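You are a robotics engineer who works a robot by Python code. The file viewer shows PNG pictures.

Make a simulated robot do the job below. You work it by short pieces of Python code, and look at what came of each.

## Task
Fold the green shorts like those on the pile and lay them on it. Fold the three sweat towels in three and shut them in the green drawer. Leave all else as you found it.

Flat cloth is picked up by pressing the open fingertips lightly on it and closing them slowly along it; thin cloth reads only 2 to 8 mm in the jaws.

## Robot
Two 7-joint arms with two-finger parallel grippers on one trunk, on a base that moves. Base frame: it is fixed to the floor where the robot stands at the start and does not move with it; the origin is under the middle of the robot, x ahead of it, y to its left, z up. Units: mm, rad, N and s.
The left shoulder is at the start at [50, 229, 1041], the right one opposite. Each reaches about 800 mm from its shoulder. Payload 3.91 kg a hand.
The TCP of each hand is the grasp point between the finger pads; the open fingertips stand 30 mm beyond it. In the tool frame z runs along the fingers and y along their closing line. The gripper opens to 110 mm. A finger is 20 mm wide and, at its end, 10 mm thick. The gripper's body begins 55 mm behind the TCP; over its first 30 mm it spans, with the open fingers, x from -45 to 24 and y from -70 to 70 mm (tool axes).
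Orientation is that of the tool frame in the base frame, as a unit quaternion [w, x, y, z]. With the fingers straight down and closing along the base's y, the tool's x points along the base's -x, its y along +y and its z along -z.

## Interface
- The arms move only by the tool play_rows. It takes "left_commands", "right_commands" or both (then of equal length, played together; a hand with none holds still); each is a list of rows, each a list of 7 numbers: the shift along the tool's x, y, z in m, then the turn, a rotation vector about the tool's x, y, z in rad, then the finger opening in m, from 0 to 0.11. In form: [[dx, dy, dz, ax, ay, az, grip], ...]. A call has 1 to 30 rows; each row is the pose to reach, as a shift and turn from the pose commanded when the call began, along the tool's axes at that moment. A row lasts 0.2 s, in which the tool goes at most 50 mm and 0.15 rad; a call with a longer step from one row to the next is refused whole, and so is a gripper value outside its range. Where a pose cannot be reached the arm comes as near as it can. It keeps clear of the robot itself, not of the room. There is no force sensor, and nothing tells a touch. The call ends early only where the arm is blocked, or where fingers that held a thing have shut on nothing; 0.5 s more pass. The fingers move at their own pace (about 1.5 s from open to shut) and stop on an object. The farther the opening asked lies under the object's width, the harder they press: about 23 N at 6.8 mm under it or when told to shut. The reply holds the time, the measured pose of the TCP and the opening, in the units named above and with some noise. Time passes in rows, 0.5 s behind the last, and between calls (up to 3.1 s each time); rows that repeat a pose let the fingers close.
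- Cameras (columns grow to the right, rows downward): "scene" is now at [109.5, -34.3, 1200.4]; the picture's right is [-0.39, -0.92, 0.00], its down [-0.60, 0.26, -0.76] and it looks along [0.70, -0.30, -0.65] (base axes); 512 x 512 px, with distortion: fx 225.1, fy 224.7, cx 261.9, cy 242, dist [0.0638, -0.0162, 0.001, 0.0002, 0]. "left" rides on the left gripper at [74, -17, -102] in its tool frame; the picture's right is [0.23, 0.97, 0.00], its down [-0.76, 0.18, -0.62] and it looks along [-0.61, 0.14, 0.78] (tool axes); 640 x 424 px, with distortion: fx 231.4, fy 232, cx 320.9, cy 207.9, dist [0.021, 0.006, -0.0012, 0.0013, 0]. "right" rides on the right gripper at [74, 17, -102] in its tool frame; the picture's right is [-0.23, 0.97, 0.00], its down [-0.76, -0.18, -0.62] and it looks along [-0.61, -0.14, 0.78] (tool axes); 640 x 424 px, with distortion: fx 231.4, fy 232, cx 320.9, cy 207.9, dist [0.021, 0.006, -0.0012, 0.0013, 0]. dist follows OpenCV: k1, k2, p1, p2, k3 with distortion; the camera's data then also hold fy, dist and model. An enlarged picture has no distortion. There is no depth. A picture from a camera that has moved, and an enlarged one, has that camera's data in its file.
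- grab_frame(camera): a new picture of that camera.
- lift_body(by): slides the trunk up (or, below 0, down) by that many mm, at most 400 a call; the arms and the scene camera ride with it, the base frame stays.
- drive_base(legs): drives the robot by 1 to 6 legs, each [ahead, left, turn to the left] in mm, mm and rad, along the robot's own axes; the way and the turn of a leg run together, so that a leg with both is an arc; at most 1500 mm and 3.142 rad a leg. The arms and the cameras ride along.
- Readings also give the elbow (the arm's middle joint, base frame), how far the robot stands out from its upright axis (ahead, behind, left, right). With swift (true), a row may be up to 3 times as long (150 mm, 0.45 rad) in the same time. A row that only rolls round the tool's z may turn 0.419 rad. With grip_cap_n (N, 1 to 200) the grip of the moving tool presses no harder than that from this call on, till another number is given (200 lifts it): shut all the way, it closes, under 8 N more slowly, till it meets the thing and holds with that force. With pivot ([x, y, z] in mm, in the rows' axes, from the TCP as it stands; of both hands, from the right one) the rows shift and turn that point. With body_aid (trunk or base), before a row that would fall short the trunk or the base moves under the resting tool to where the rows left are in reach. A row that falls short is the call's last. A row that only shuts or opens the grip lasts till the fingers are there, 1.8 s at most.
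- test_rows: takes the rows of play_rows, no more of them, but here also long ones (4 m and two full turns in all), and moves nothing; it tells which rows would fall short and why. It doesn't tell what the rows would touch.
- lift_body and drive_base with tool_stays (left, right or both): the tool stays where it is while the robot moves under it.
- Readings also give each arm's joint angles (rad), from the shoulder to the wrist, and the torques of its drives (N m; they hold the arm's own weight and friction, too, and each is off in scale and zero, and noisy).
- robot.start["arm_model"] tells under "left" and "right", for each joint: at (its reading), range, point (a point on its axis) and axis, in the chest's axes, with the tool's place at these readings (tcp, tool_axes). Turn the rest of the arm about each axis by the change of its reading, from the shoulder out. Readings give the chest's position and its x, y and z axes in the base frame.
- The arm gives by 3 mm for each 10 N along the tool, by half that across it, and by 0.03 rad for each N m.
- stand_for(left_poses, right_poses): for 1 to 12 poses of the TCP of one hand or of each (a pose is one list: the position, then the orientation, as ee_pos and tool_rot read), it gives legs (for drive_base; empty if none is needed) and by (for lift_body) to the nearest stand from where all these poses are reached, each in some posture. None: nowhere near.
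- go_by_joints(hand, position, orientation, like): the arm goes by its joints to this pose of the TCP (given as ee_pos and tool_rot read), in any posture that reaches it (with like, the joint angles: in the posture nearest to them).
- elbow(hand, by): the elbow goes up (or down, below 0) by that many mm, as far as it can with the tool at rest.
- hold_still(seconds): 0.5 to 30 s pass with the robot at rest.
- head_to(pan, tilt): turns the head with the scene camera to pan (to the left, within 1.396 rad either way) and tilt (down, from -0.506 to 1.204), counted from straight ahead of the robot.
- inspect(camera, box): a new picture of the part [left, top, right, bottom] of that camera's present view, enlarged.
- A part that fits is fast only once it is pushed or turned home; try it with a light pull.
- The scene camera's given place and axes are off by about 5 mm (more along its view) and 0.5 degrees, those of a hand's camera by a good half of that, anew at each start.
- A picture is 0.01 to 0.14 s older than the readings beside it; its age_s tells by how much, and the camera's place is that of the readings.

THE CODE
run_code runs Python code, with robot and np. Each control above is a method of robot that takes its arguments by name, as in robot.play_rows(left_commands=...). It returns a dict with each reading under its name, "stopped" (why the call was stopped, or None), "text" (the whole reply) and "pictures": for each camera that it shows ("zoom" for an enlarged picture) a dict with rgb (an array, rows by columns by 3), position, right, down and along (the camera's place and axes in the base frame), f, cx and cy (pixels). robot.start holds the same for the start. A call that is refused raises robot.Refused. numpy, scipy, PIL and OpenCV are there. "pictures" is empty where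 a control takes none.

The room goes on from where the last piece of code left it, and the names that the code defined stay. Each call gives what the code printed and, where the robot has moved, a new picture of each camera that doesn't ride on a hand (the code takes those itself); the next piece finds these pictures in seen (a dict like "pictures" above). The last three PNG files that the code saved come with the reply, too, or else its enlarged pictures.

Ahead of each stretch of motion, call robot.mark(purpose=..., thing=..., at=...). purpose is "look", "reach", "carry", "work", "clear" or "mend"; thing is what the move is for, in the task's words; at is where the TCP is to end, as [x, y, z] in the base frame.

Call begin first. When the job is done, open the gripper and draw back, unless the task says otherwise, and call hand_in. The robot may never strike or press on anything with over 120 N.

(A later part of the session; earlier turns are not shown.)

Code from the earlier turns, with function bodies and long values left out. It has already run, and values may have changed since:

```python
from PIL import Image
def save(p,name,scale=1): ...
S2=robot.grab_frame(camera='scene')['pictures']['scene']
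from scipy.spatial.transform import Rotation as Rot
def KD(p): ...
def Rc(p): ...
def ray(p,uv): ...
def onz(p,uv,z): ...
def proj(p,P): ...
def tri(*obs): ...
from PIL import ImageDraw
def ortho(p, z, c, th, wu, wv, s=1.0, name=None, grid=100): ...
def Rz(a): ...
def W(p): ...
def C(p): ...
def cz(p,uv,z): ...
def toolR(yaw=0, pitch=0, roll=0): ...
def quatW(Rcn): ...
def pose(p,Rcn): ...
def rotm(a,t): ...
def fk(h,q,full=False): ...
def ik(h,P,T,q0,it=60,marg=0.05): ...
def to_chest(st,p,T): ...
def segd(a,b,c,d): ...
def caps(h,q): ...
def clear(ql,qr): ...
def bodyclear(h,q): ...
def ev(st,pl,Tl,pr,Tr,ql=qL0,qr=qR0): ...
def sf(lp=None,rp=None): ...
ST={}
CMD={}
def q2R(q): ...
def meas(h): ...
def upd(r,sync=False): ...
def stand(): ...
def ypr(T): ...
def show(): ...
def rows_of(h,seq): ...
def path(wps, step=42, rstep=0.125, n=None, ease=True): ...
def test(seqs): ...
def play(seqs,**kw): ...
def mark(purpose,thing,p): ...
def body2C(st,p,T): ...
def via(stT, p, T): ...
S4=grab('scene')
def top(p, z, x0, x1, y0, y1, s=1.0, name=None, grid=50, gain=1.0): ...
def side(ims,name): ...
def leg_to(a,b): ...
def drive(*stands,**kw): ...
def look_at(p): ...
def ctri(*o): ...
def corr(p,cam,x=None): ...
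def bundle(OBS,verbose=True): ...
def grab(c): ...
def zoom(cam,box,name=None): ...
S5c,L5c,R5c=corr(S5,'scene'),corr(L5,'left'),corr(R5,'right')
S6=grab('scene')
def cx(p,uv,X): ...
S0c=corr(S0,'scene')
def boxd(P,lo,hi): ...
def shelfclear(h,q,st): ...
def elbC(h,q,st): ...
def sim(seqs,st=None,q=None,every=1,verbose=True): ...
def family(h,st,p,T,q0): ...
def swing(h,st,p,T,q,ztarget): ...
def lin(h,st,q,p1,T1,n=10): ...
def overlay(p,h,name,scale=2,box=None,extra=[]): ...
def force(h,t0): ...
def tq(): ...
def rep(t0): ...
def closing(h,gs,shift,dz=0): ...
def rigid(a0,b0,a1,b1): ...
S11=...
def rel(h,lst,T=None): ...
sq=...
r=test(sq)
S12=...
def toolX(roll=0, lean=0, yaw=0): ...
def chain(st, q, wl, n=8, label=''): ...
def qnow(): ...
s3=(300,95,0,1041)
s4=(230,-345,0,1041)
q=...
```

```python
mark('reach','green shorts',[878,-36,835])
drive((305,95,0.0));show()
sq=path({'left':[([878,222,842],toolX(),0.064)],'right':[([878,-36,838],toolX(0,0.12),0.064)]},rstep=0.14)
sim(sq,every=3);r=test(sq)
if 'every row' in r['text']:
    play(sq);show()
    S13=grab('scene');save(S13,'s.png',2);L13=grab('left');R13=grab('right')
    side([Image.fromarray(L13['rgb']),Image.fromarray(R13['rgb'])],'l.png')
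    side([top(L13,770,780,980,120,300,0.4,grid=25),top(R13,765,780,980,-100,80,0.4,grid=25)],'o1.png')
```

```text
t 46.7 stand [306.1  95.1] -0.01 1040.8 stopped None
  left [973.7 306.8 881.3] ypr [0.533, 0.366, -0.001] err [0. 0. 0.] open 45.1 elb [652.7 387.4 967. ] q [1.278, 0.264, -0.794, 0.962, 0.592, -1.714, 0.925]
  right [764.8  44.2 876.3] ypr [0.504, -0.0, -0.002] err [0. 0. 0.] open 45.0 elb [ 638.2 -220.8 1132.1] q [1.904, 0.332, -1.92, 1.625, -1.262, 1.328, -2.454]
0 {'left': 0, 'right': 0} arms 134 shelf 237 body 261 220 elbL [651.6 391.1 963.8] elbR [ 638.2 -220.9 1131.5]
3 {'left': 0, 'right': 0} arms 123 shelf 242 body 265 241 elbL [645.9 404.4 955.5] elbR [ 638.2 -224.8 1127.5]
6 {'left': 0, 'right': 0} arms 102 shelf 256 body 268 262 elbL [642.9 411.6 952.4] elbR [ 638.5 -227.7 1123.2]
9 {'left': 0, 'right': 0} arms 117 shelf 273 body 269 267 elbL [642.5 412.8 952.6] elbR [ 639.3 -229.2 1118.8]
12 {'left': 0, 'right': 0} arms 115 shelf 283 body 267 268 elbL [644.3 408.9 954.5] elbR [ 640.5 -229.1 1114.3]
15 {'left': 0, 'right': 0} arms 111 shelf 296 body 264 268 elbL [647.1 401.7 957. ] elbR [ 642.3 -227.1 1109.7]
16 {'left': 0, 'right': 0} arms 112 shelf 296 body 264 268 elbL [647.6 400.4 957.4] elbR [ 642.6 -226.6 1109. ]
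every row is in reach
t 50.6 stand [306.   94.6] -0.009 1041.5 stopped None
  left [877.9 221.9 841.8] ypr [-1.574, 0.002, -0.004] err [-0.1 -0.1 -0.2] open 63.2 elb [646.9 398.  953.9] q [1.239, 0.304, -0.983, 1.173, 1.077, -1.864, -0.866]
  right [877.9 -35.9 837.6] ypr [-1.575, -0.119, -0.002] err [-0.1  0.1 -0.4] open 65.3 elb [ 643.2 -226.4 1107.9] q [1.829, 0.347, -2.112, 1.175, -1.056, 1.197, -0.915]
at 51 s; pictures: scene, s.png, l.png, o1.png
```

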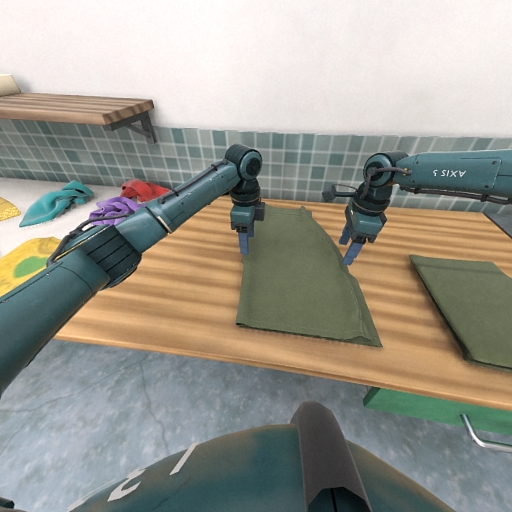

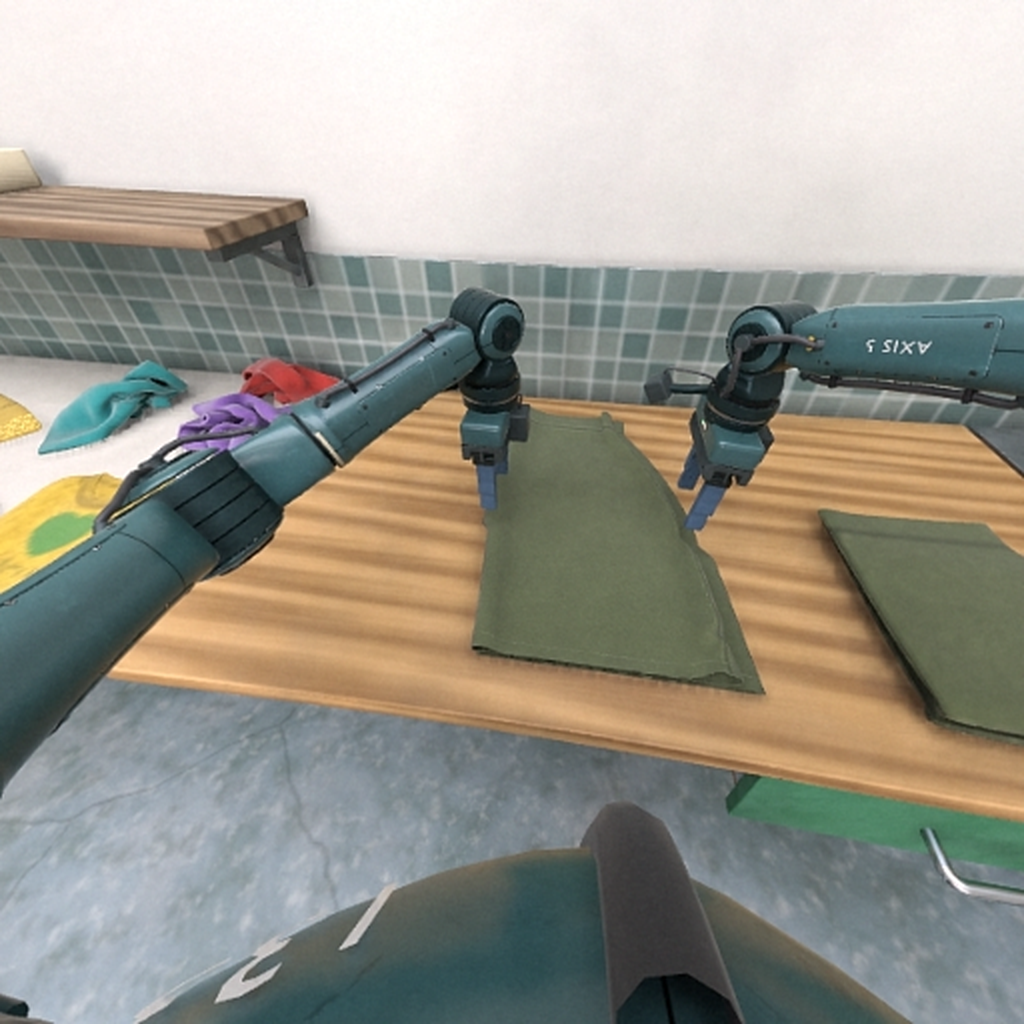

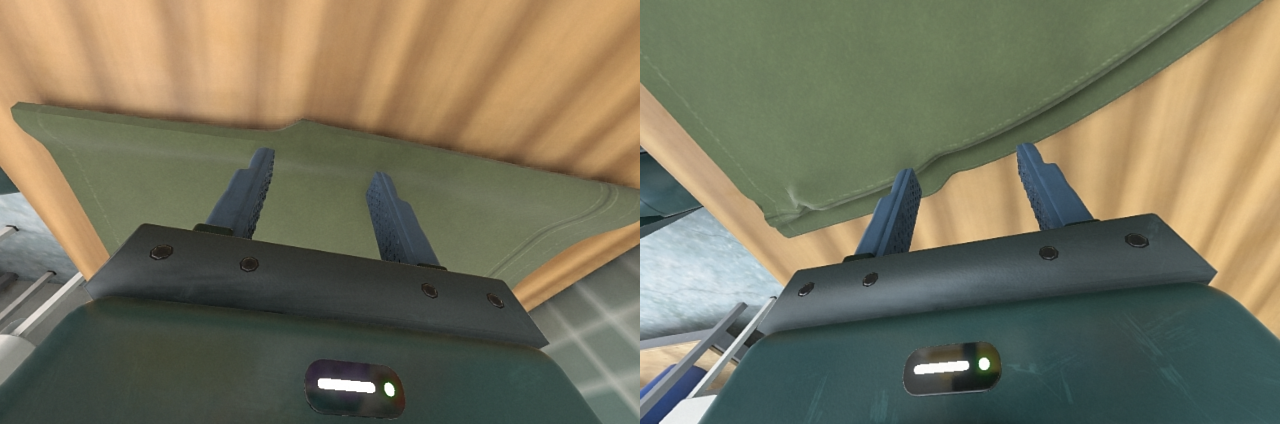

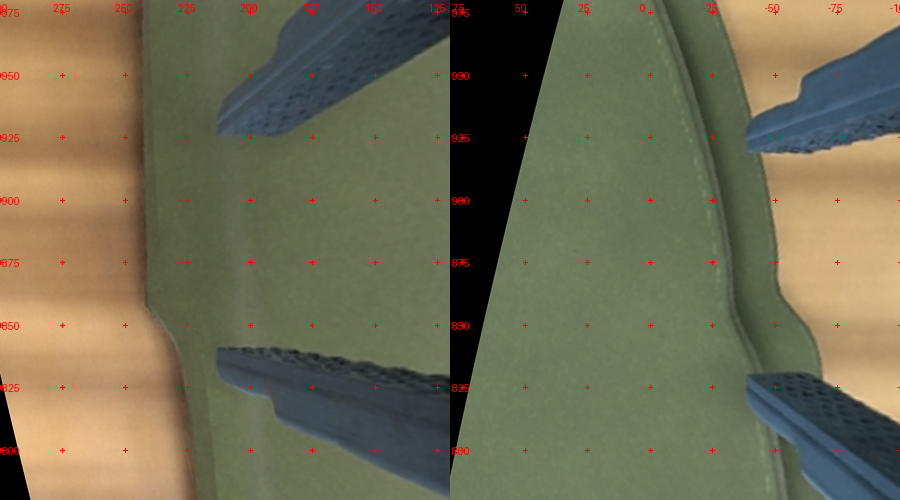

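```python
t0=tq()
TR3=toolX(0,0.10,0.18);TL3=toolX(0,0,0)
mark('reach','green shorts',[879,-42,788])
sq=path({'left':[([880,222,815],TL3,0.064),([880,222,794],TL3,0.064)],'right':[([879,-42,812],TR3,0.064),([879,-42,788],TR3,0.064)]},step=16)
play(sq);rep(t0)
L8=grab('left');R8=grab('right')
overlay(L8,'left','l.png',4,(200,80,460,260));overlay(R8,'right','r.png',4,(200,80,460,260))
```

```text
left cmd [880. 222. 794.] err [ 0.6 -1.5  4.2] ypr [-1.577, 0.002, 0.01] F [ 2.5 -3.3  7.8] open 63.4 [10.54, 2.06, 2.83, 1.2, -0.11, -0.55, -0.01]
right cmd [879. -42. 788.] err [-0.8 -0.2  0.5] ypr [-1.39, -0.1, -0.004] F [0.7 1.9 0.5] open 62.2 [21.26, 0.45, 6.6, -1.88, -0.06, -0.06, 0.04]
at 52 s; pictures: scene, l.png, r.png
```

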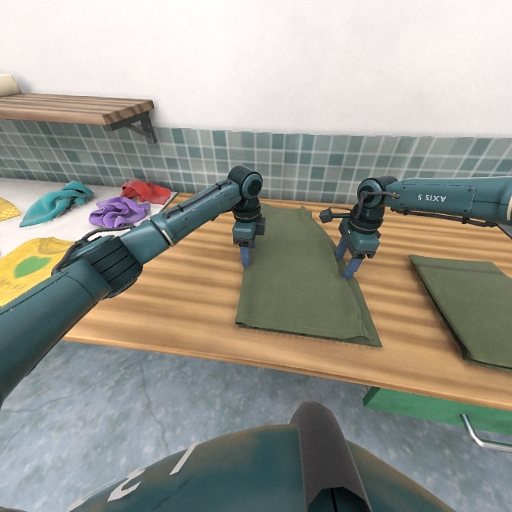

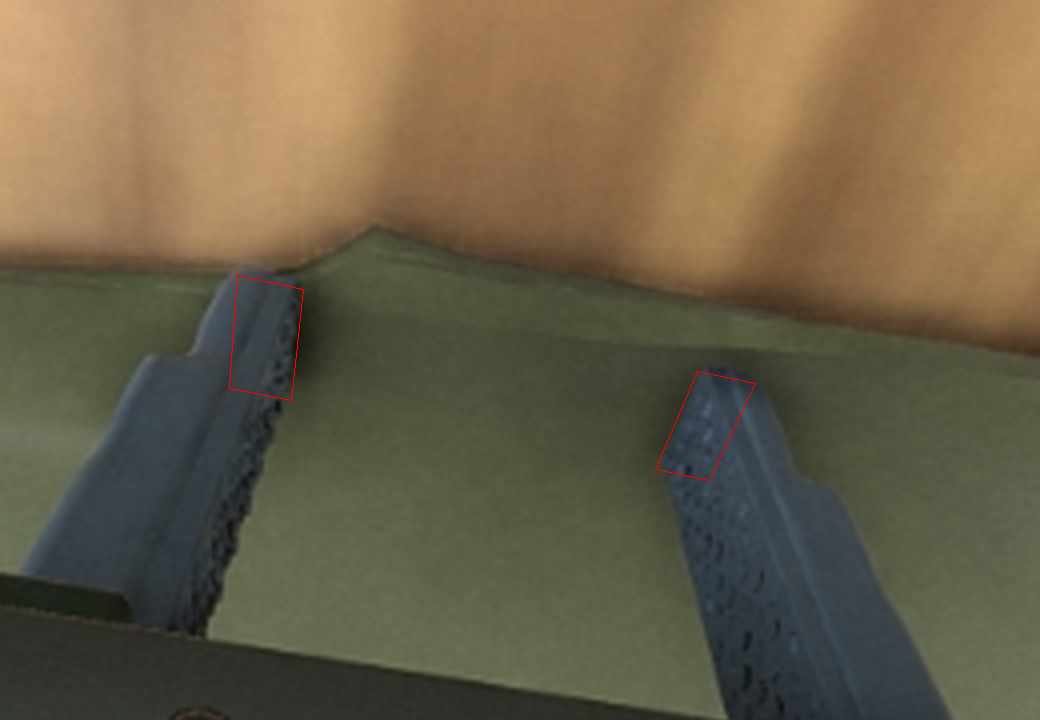

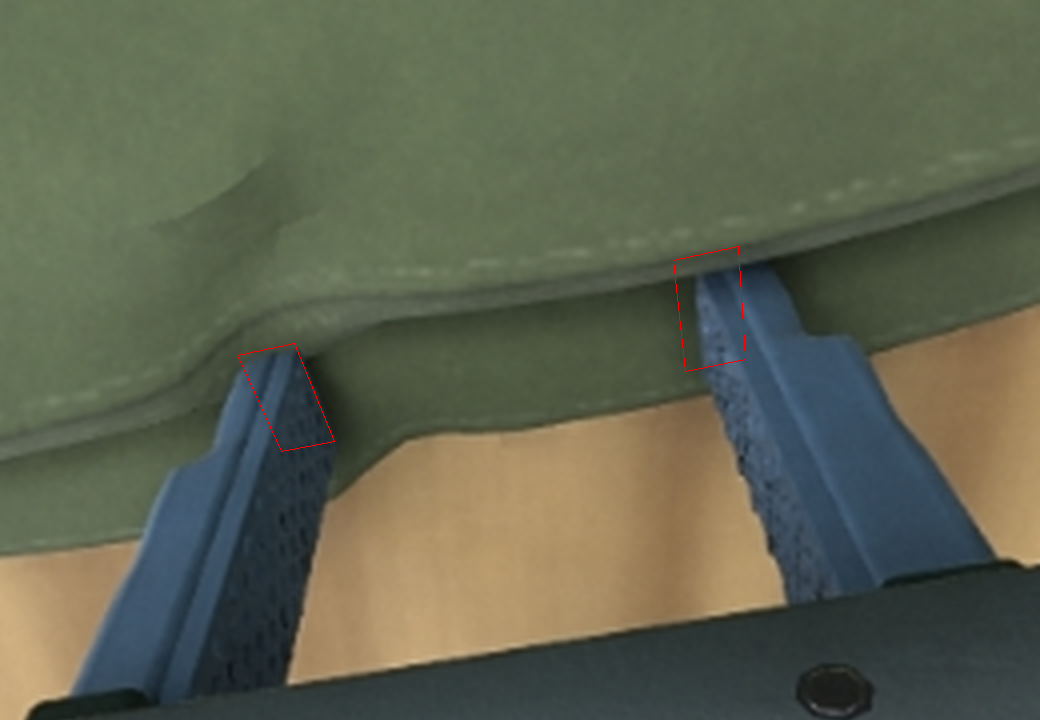

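```python
play({'right':[([879,-42,784.5],TR3,0.064)]});rep(t0)
```

```text
left cmd [880. 222. 794.] err [ 0.6 -1.2  4.1] ypr [-1.573, -0.001, 0.013] F [ 1.7 -3.1  5.3] open 63.4 [12.23, 1.76, 3.23, 1.25, -0.14, -0.59, -0.05]
right cmd [879.  -42.  784.5] err [ 0.1 -0.2  3.2] ypr [-1.395, -0.103, -0.004] F [-0.9  1.4  6.3] open 62.2 [18.56, 0.25, 5.29, -1.73, -0.21, -0.23, 0.0]
at 53 s; pictures: scene
```

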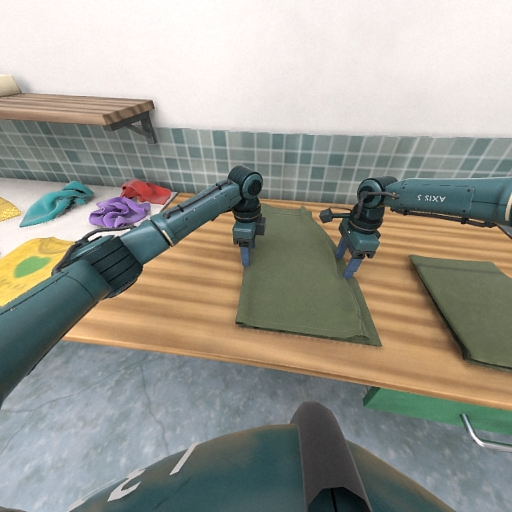

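```python
gs=[0.058,0.052,0.046,0.040,0.034,0.028]
play({'left':closing('left',gs,[0,0,0]),'right':closing('right',gs,[0,0,0])});rep(t0)
L8=grab('left');R8=grab('right')
overlay(L8,'left','l.png',3,(140,40,500,280));overlay(R8,'right','r.png',3,(140,40,500,280))
z=zoom('scene',[220,190,400,370],'z1.png')
```

```text
left cmd [880. 222. 794.] err [-0.4 -0.4  2.5] ypr [-1.573, 0.001, 0.002] F [2.  0.3 3.2] open 27.0 [13.37, -0.29, 3.58, 2.63, 0.06, -0.21, -0.03]
right cmd [879.  -42.  784.5] err [-0.6  0.3  3.2] ypr [-1.395, -0.098, -0.004] F [-0.9  1.   6.5] open 27.0 [18.53, 0.14, 5.44, -1.51, -0.14, -0.46, 0.05]
at 56 s; pictures: scene, l.png, r.png, z1.png
```

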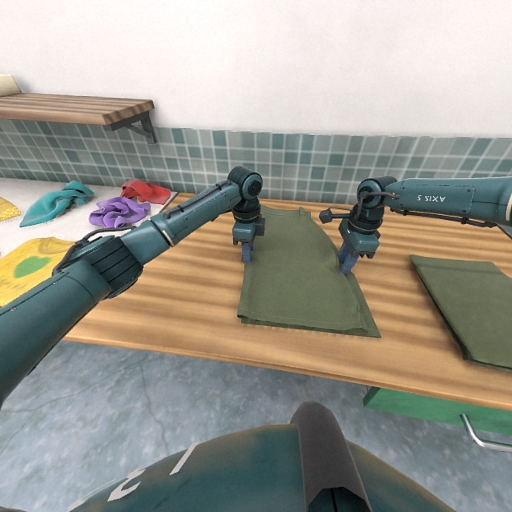

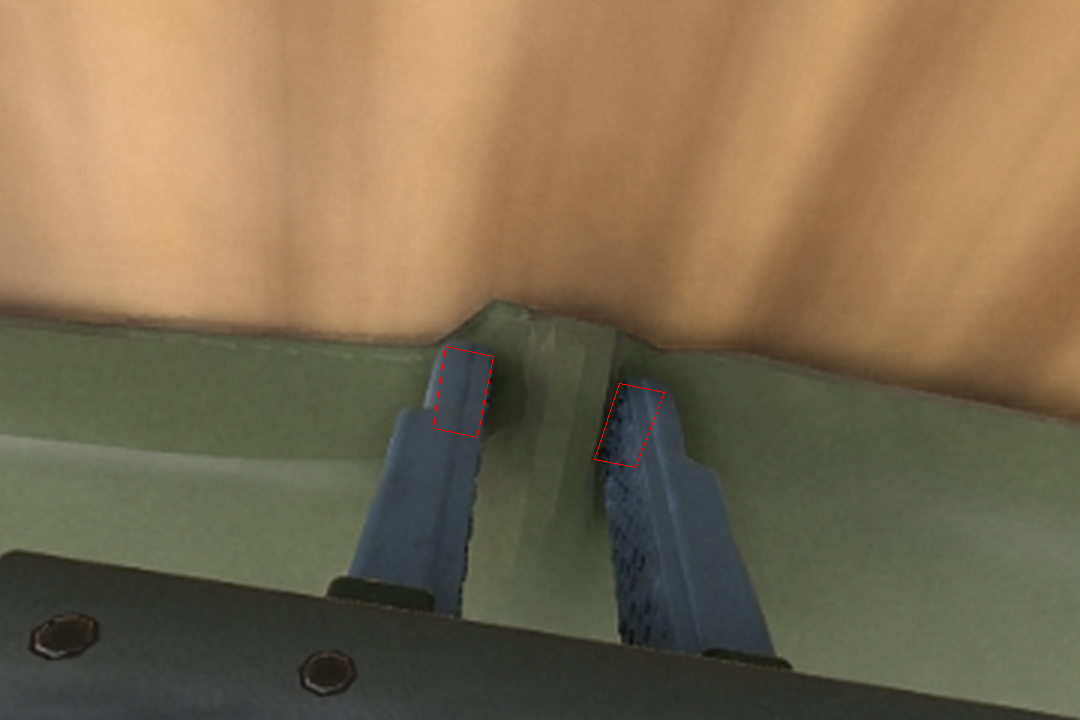

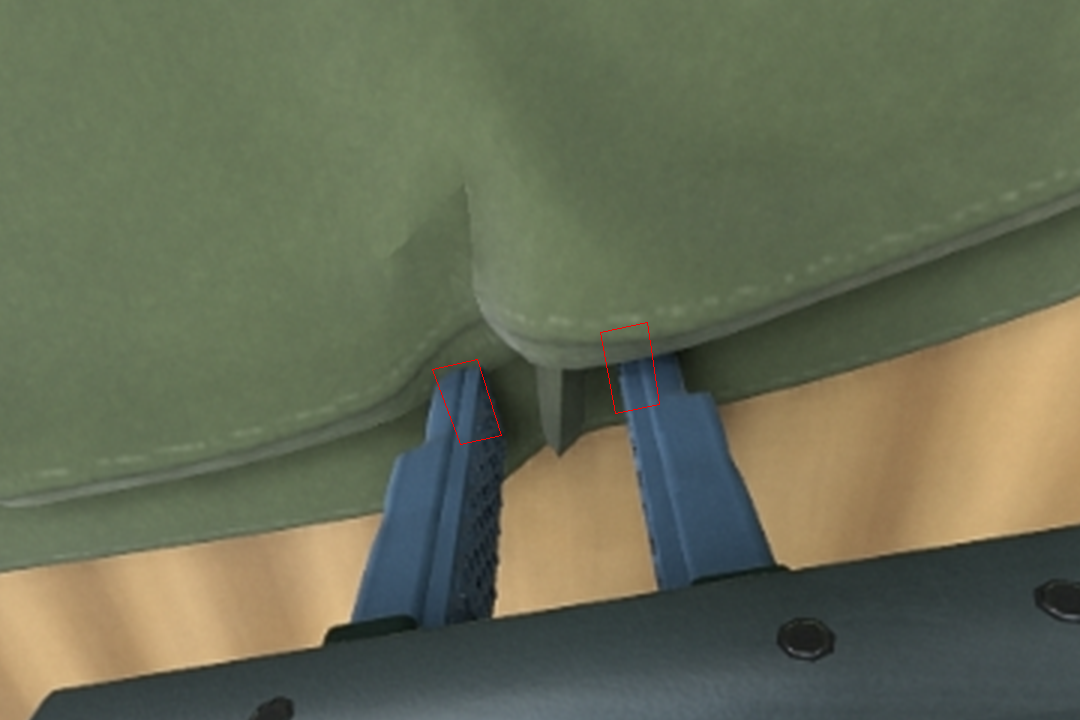

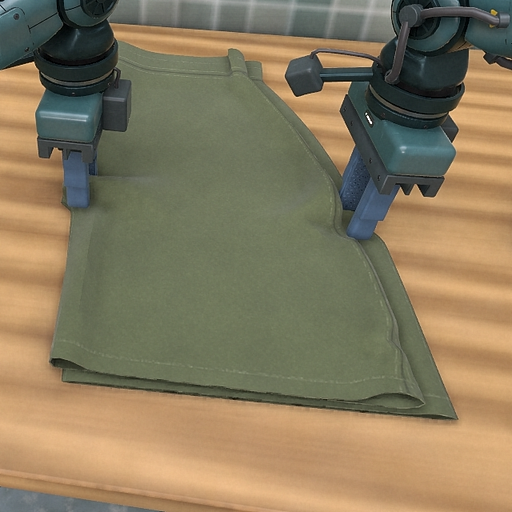

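```python
gs=[0.022,0.016,0.008,0.0,0.0]
play({'left':closing('left',gs,[0,0,0]),'right':closing('right',gs,[0,0,0])});rep(t0)
L8=grab('left');R8=grab('right')
overlay(L8,'left','l.png',3,(140,40,500,280));overlay(R8,'right','r.png',3,(140,40,500,280))
z=zoom('scene',[220,190,400,370],'z1.png')
```

```text
left cmd [880. 222. 794.] err [-0.2 -0.5  2.4] ypr [-1.574, 0.003, 0.0] F [ 1.3 -0.1  3.5] open 10.1 [13.21, 0.0, 3.96, 2.3, -0.03, -0.22, -0.06]
right cmd [879.  -42.  784.5] err [0.7 0.  3.3] ypr [-1.395, -0.101, 0.002] F [-0.2  0.6  6.6] open 6.7 [18.29, -0.27, 5.45, -1.38, 0.0, -0.18, 0.02]
at 63 s; pictures: scene, l.png, r.png, z1.png
```

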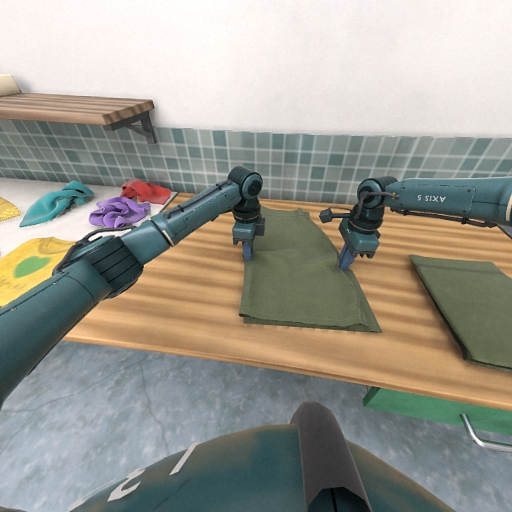

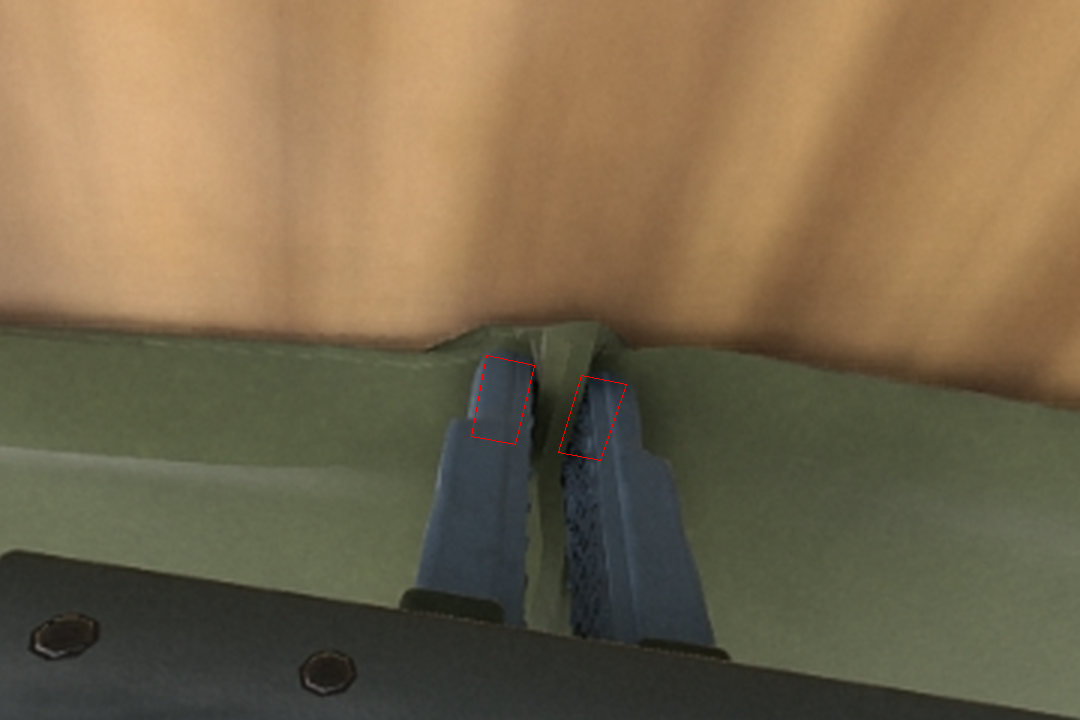

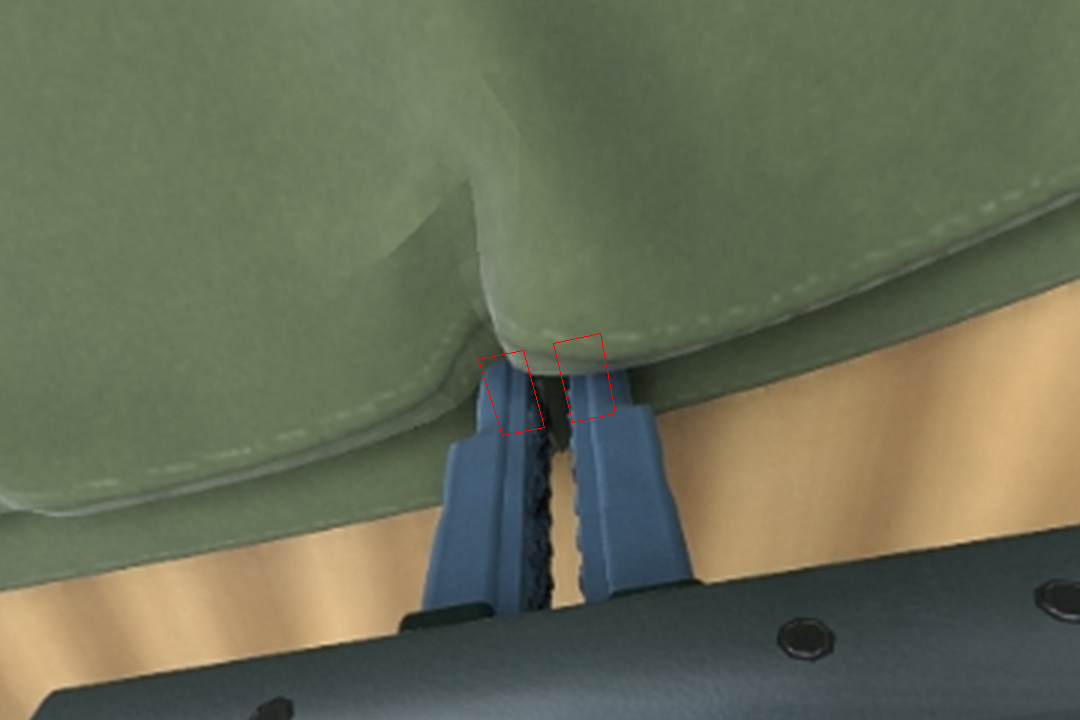

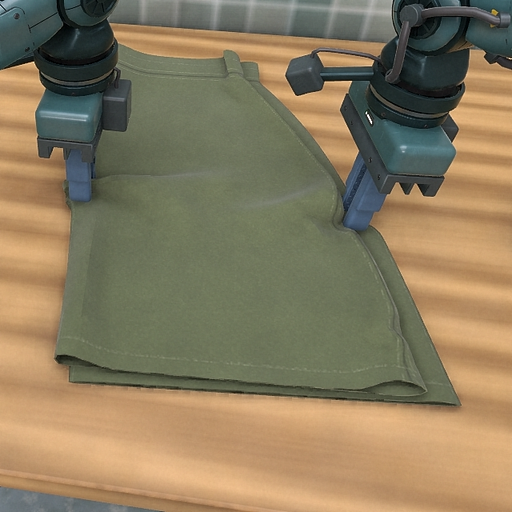

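```python
mark('work','green shorts',[885,-40,900])
TR4=toolX(0,0.10,0.03)
sq=path({'left':[([882,222,830],TL3,0),([885,222,906],TL3,0)],'right':[([881,-42,823],toolX(0,0.1,0.13),0),([885,-42,900],TR4,0)]},step=22)
play(sq);show()
z=zoom('scene',[200,160,420,380],'z1.png')
L8=grab('left');R8=grab('right');side([Image.fromarray(L8['rgb']),Image.fromarray(R8['rgb'])],'l.png')
```

```text
t 65.3 stand [306.1  94.8] -0.009 1040.5 stopped None
  left [884.4 222.1 906.3] ypr [-1.57, -0.0, 0.0] err [-0.6  0.1  0.3] open 3.8 elb [ 658.   403.1 1019.1] q [1.473, 0.328, -1.178, 1.114, 1.319, -1.85, -0.829]
  right [884.4 -41.5 899.6] ypr [-1.536, -0.103, 0.001] err [-0.6  0.5 -0.4] open 6.2 elb [ 635.7 -223.8 1134. ] q [1.923, 0.339, -2.082, 1.119, -1.009, 1.33, -0.984]
at 65 s; pictures: scene, z1.png, l.png
```

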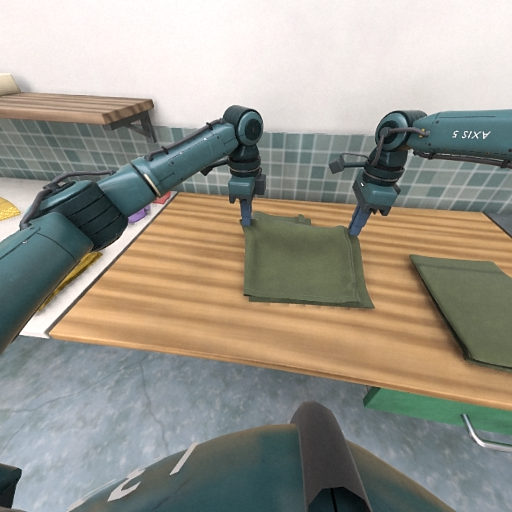

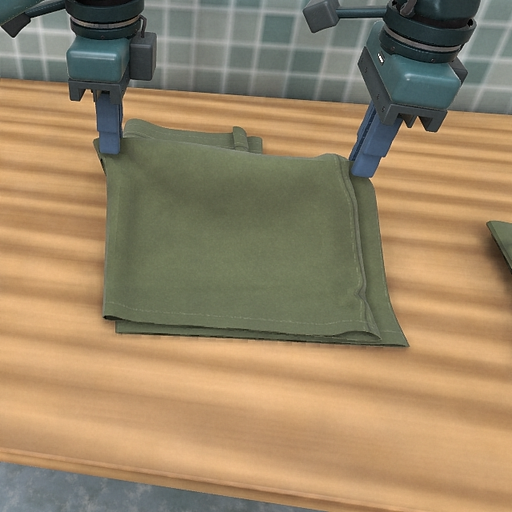

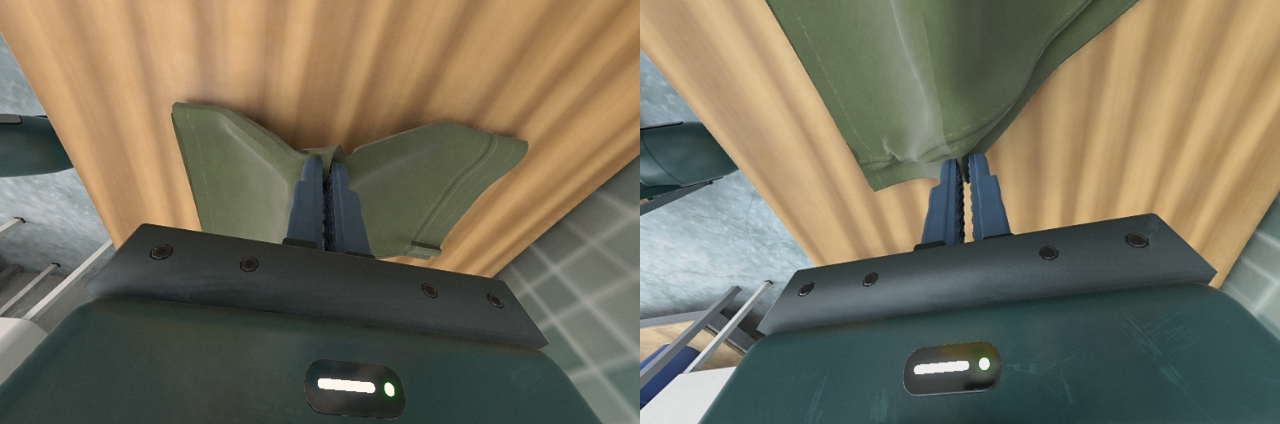

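```python
S4c=corr(S4,'scene');S2c=corr(S2,'scene')
def crop(p,box,s):
    im=Image.fromarray(p['rgb'][box[1]:box[3],box[0]:box[2]]).resize(((box[2]-box[0])*s,(box[3]-box[1])*s),Image.BICUBIC);d=ImageDraw.Draw(im)
    for x in range((box[0]//10+1)*10,box[2],10):
        d.text(((x-box[0]+.5)*s-8,0),str(x),fill=(255,0,0))
        for y in range((box[1]//10+1)*10,box[3],10): d.point([((x-box[0]+.5)*s+a,(y-box[1]+.5)*s+b) for a in(0,1) for b in(0,1)],fill=(255,0,0))
    for y in range((box[1]//10+1)*10,box[3],10): d.text((0,(y-box[1]+.5)*s-5),str(y),fill=(255,0,0))
    return im
side([crop(S4c,(335,95,475,240),4),crop(S6,(395,60,512,205),4)],'o1.png')
side([crop(S12,(412,90,512,290),4),crop(S0c,(395,65,512,240),4)],'o2.png')
```

```text
at 65 s; pictures: o1.png, o2.png
```

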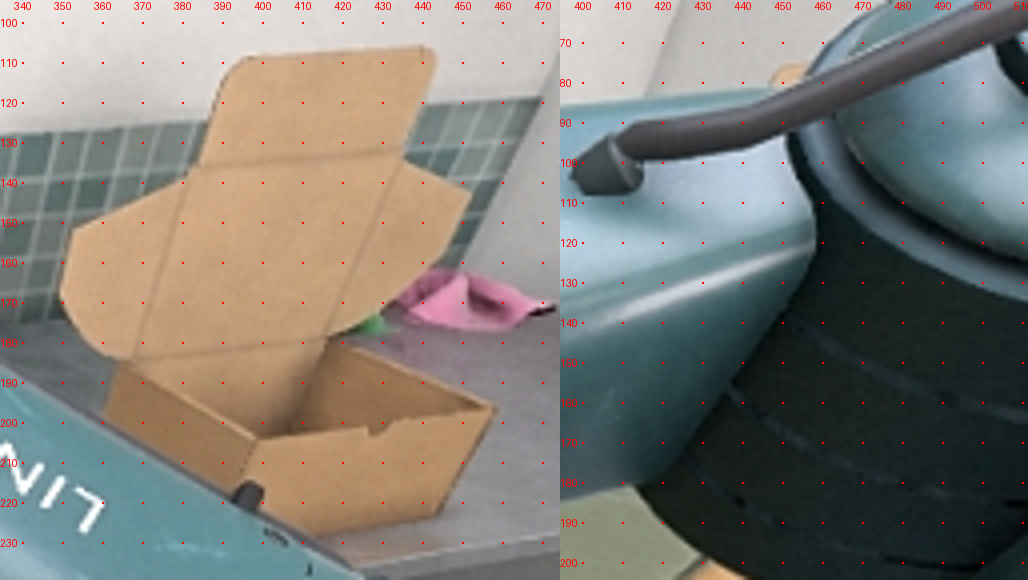

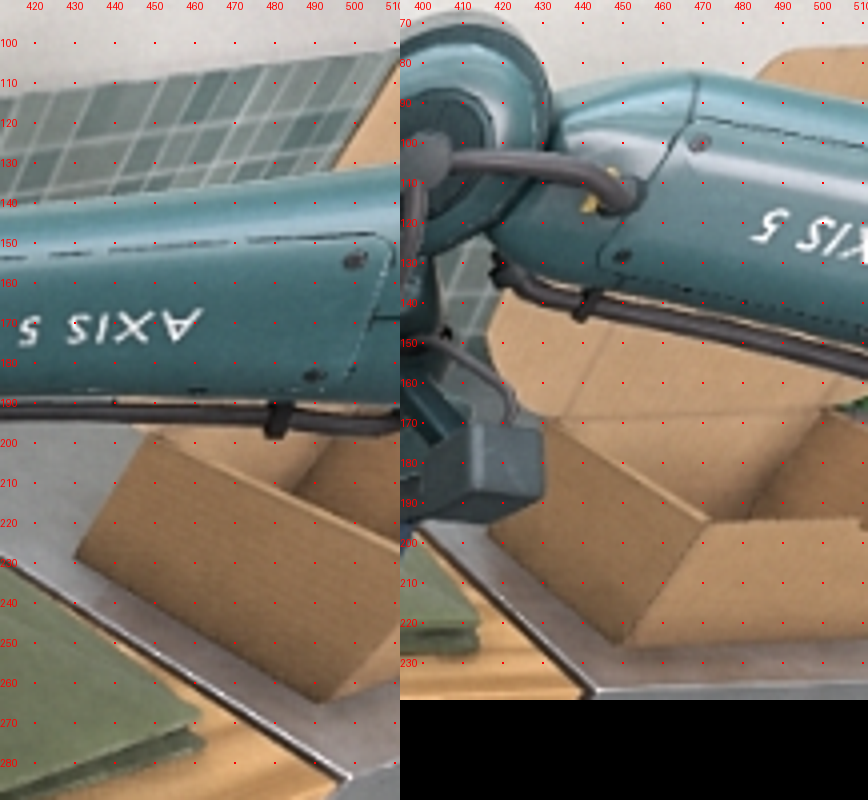

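```python
print('front bottom L',cz(S12,(491,265),760),cz(S0c,(449,225),760),'back bottom L',cz(S12,(430,228),760),cz(S0c,(416,198),760))
print('hinge L',ctri((S12,(450,197)),(S0c,(434,169)),(S4c,(367,184))))
print('front top L',ctri((S0c,(472,194)),(S4c,(399,204))))
h=ctri((S12,(450,197)),(S0c,(434,169)),(S4c,(367,184)))[0]
for X in (h[0],h[0]+30,h[0]+60):
    print(X,[cx(S4c,uv,X) for uv in[(349,167),(353,152),(385,136),(394,109),(443,107)]])
print('flap',ctri((S4c,(353,152)),(S11,(896/2,322/2))),'top',ctri((S4c,(394,109)),(S6,(450,77))))
print('table right edge',cz(S12,(440,237),760),cz(S12,(495,285),760))
Image.fromarray(S11['rgb'][90:260,380:512]).resize((660,850),Image.BICUBIC).save('o1.png')
```

```text
front bottom L [ 666.  -604.1  760. ] [ 671.2 -608.   760. ] back bottom L [ 842.5 -605.4  760. ] [ 840.6 -602.3  760. ]
hinge L (array([ 843.6, -613.7,  870. ]), [1.2, 1.1, 2.1])
front top L (array([ 665.5, -606. ,  871.7]), [0.0, 0.0])
843.6408079134173 [array([ 843.6, -517.1,  946.1]), array([ 843.6, -519. ,  997.2]), array([ 843.6, -628. , 1040.6]), array([ 843.6, -630.3, 1119. ]), array([ 843.6, -817.9, 1116.2])]
873.6408079134173 [array([ 873.6, -538.2,  935.3]), array([ 873.6, -540.1,  988.6]), array([ 873.6, -653.6, 1033.8]), array([ 873.6, -656.1, 1115.4]), array([ 873.6, -851.3, 1112.5])]
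903.6408079134173 [array([ 903.6, -559.2,  924.6]), array([ 903.6, -561.2,  979.9]), array([ 903.6, -679.2, 1027. ]), array([ 903.6, -681.8, 1111.8]), array([ 903.6, -884.7, 1108.8])]
flap (array([ 838.6, -514.4,  993.8]), [4.9, 4.9]) top (array([ 833.6, -621.8, 1119.6]), [0.6, 0.6])
table right edge [ 797.4 -591.9  760. ] [ 617.2 -541.3  760. ]
at 65 s; pictures: o1.png
```

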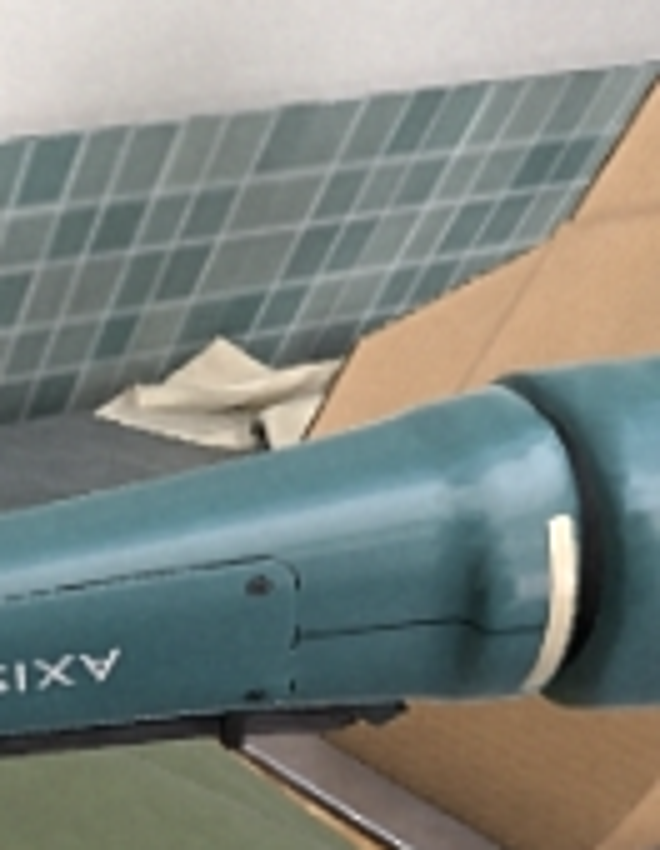

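```python
mark('carry','green shorts',[965,-40,1110])
sq=path({'left':[([915,222,965],toolX(0.2),0),([965,222,1006],toolX(0.45),0)],'right':[([915,-41,960],toolX(0.2,0.02),0),([965,-38,1002],toolX(0.45,-0.08),0)]},step=24)
r=test(sq)
if 'every row' in r['text']:
    play(sq);upd(robot.lift_body(by=105),True);show()
    S14=grab('scene');save(S14,'s.png',2)
    z=zoom('scene',[210,170,400,360],'z1.png')
    L8=grab('left');R8=grab('right');side([Image.fromarray(L8['rgb']),Image.fromarray(R8['rgb'])],'l.png')
```

```text
every row is in reach
t 69.3 stand [306.4  94.9] -0.009 1146.2 stopped None
  left [ 965.4  222.2 1109.5] ypr [-1.568, 0.005, 0.443] err [0. 0. 0.] open 3.8 elb [ 660.   390.9 1171.1] q [1.628, 0.29, -1.164, 1.025, 1.105, -1.611, -0.915]
  right [ 965.6  -37.4 1105.7] ypr [-1.572, 0.077, 0.448] err [0. 0. 0.] open 4.2 elb [ 628.  -180.9 1285.9] q [2.079, 0.194, -2.155, 0.984, -1.239, 1.187, -0.869]
at 70 s; pictures: scene, s.png, z1.png, l.png
```

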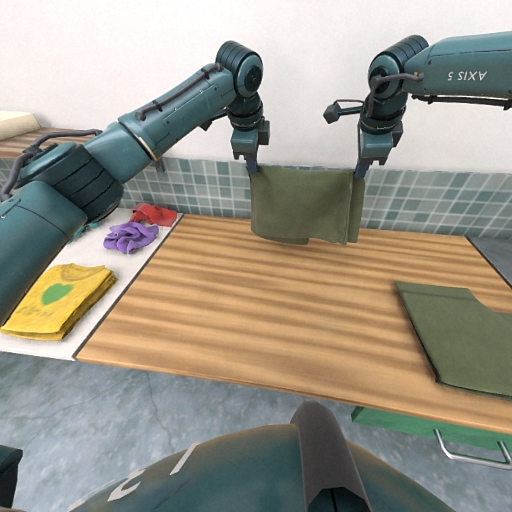

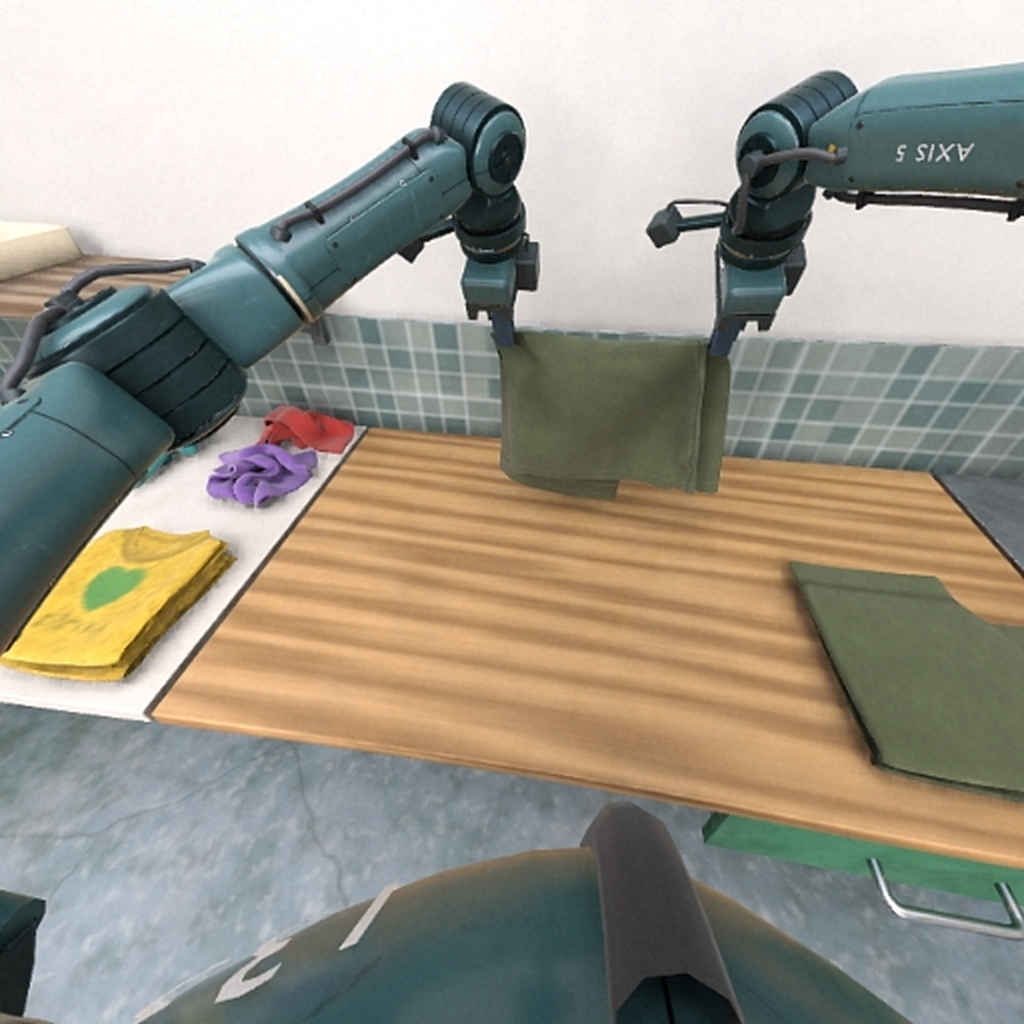

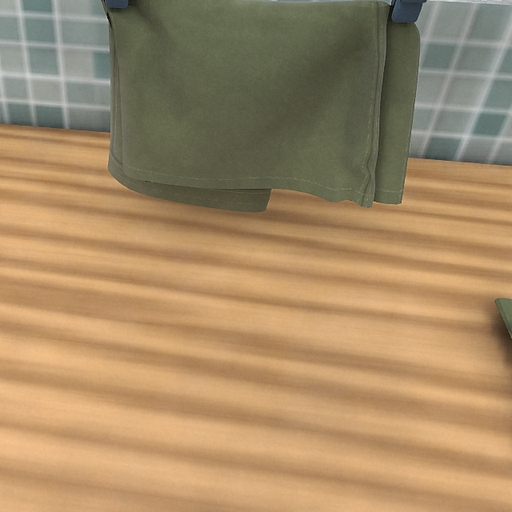

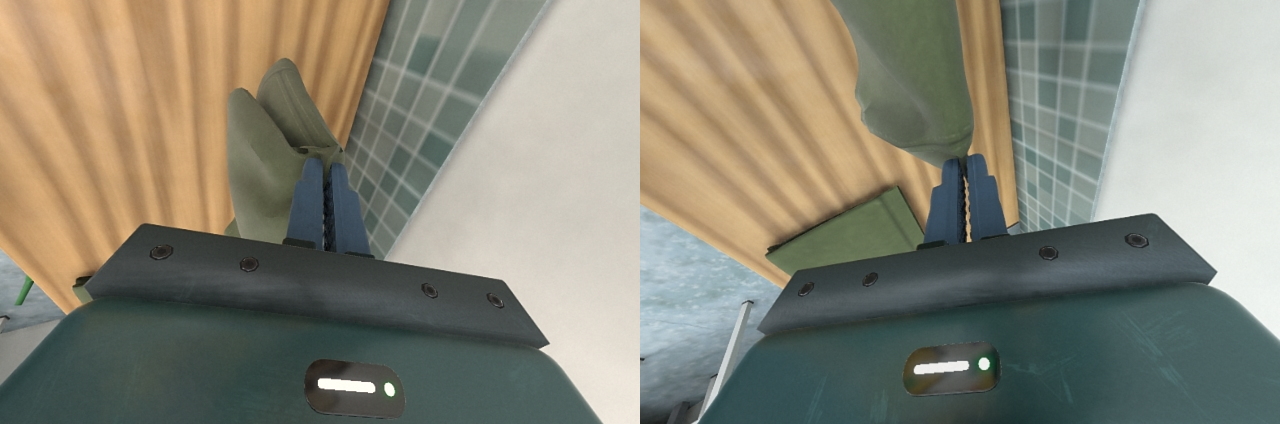

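```python
print('waist low',cx(z,(266,211),980),cx(z,(200,205),980),'hem',cx(z,(402,204),965),cx(z,(110,172),965),cx(z,(369,207),955))
print('can',ctri((S5c,(487,318)),(S12,(512,470))),cz(S5c,(487,325),50),cz(S5c,(465,322),100))
def drape(dy,x0=0):
    wl=[(935,1040,0.48),(870,972,0.52),(790,892,0.58),(715,835,0.66),(655,815,0.72)]
    return {'left':[([x+x0,222+dy,z+4],toolX(r_),0) for x,z,r_ in wl],'right':[([x+x0,-38+dy,z],toolX(r_,-0.08),0) for x,z,r_ in wl]}
sq=path(drape(0,26),step=26);sim(sq,every=4);r=test(sq)
```

```text
waist low [980.   53.5 834.9] [980.  130.6 834.2] hem [965.  -86.5 876.2] [965.  234.6 882.6] [955.  -50.8 875.8]
can (array([ 303.6, -601.3,  252.5]), [17.7, 17.7]) [ 229.6 -796.8   50. ] [ 316.4 -673.7  100. ]
0 {'left': 0, 'right': 0} arms 91 shelf 282 body 268 227 elbL [ 660.   396.9 1161.2] elbR [ 629.3 -183.9 1282. ]
4 {'left': 0, 'right': 0} arms 91 shelf 277 body 285 241 elbL [ 645.6  435.9 1108.4] elbR [ 628.9 -204.2 1273.7]
8 {'left': 0, 'right': 0} arms 91 shelf 312 body 263 237 elbL [ 614.6  480.4 1066.9] elbR [ 621.8 -212.9 1283.4]
12 {'left': 0, 'right': 0} arms 91 shelf 344 body 202 200 elbL [ 582.5  505.2 1030.8] elbR [ 634.8 -212.3 1254.6]
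16 {'left': 0, 'right': 0} arms 91 shelf 379 body 116 113 elbL [548.1 519.1 996.8] elbR [ 651.6 -210.7 1194.5]
18 {'left': 0, 'right': 0} arms 91 shelf 390 body 88 83 elbL [537.6 521.1 987. ] elbR [ 654.9 -208.5 1172.3]
every row is in reach
at 74 s; pictures: scene
```

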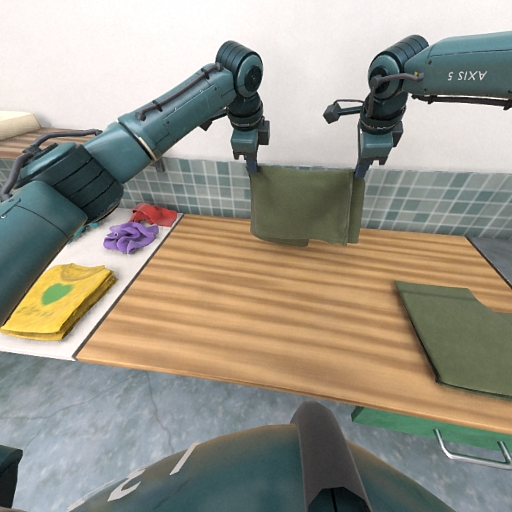

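```python
side([crop(S5c,(450,285,512,345),8),crop(S12,(470,440,512,512),8)],'o1.png')
print(cz(S5c,(484,333),0),cz(S5c,(470,328),0),cz(S5c,(497,328),0),cz(S12,(505,483),0),cz(S12,(501,466),100),cz(S5c,(463,320),100))
```

```text
[ 215.8 -785.7    0. ] [ 271.5 -764.     0. ] [ 179.  -874.9    0. ] [ 270.2 -734.1    0. ] [ 317.8 -694.9  100. ] [ 326.4 -679.5  100. ]
at 74 s; pictures: o1.png
```

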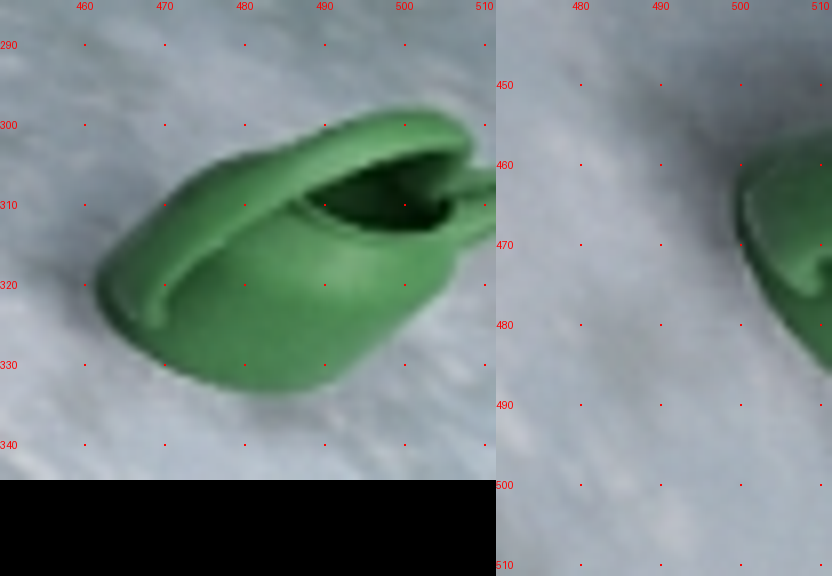

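```python
sq=path(drape(-55,31),step=26);sim(sq,every=6);r=test(sq)
if 'every row' in r['text']:
    mark('carry','green shorts',[935,-430,1105])
    drive((277,-290,0.0));show();print(ST['stands out'])
    S15=grab('scene');save(S15,'s.png',2)
    top(S15,785,590,1000,-580,-150,0.7,'o1.png')
    L8=grab('left');R8=grab('right');side([Image.fromarray(L8['rgb']),Image.fromarray(R8['rgb'])],'l.png')
```

```text
0 {'left': 0, 'right': 0} arms 91 shelf 297 body 262 231 elbL [ 662.5  384.8 1165.2] elbR [ 626.7 -193.3 1283.5]
6 {'left': 0, 'right': 0} arms 91 shelf 309 body 267 264 elbL [ 652.  412. 1096.] elbR [ 610.6 -252.2 1276.6]
12 {'left': 0, 'right': 0} arms 91 shelf 326 body 196 229 elbL [ 614.4  457.  1031.3] elbR [ 614.3 -272.6 1245.5]
18 {'left': 0, 'right': 4} arms 88 shelf 364 body 71 116 elbL [578.1 466.7 979.5] elbR [ 623.8 -288.2 1162.5]
every row is in reach
t 79.5 stand [ 278.7 -289.5] 0.007 1146.0 stopped None
  left [ 935.3 -152.  1110.7] ypr [-1.553, 0.004, 0.444] err [0. 0. 0.] open 3.8 elb [ 628.2   12.4 1171.9] q [1.63, 0.288, -1.164, 1.023, 1.105, -1.611, -0.915]
  right [ 939.  -411.4 1106.9] ypr [-1.554, 0.081, 0.447] err [0. 0. 0.] open 4.2 elb [ 603.9 -559.9 1286.9] q [2.08, 0.195, -2.155, 0.986, -1.239, 1.189, -0.867]
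[690.0, 300.0, 370.0, 340.0]
at 81 s; pictures: scene, s.png, o1.png, l.png
```

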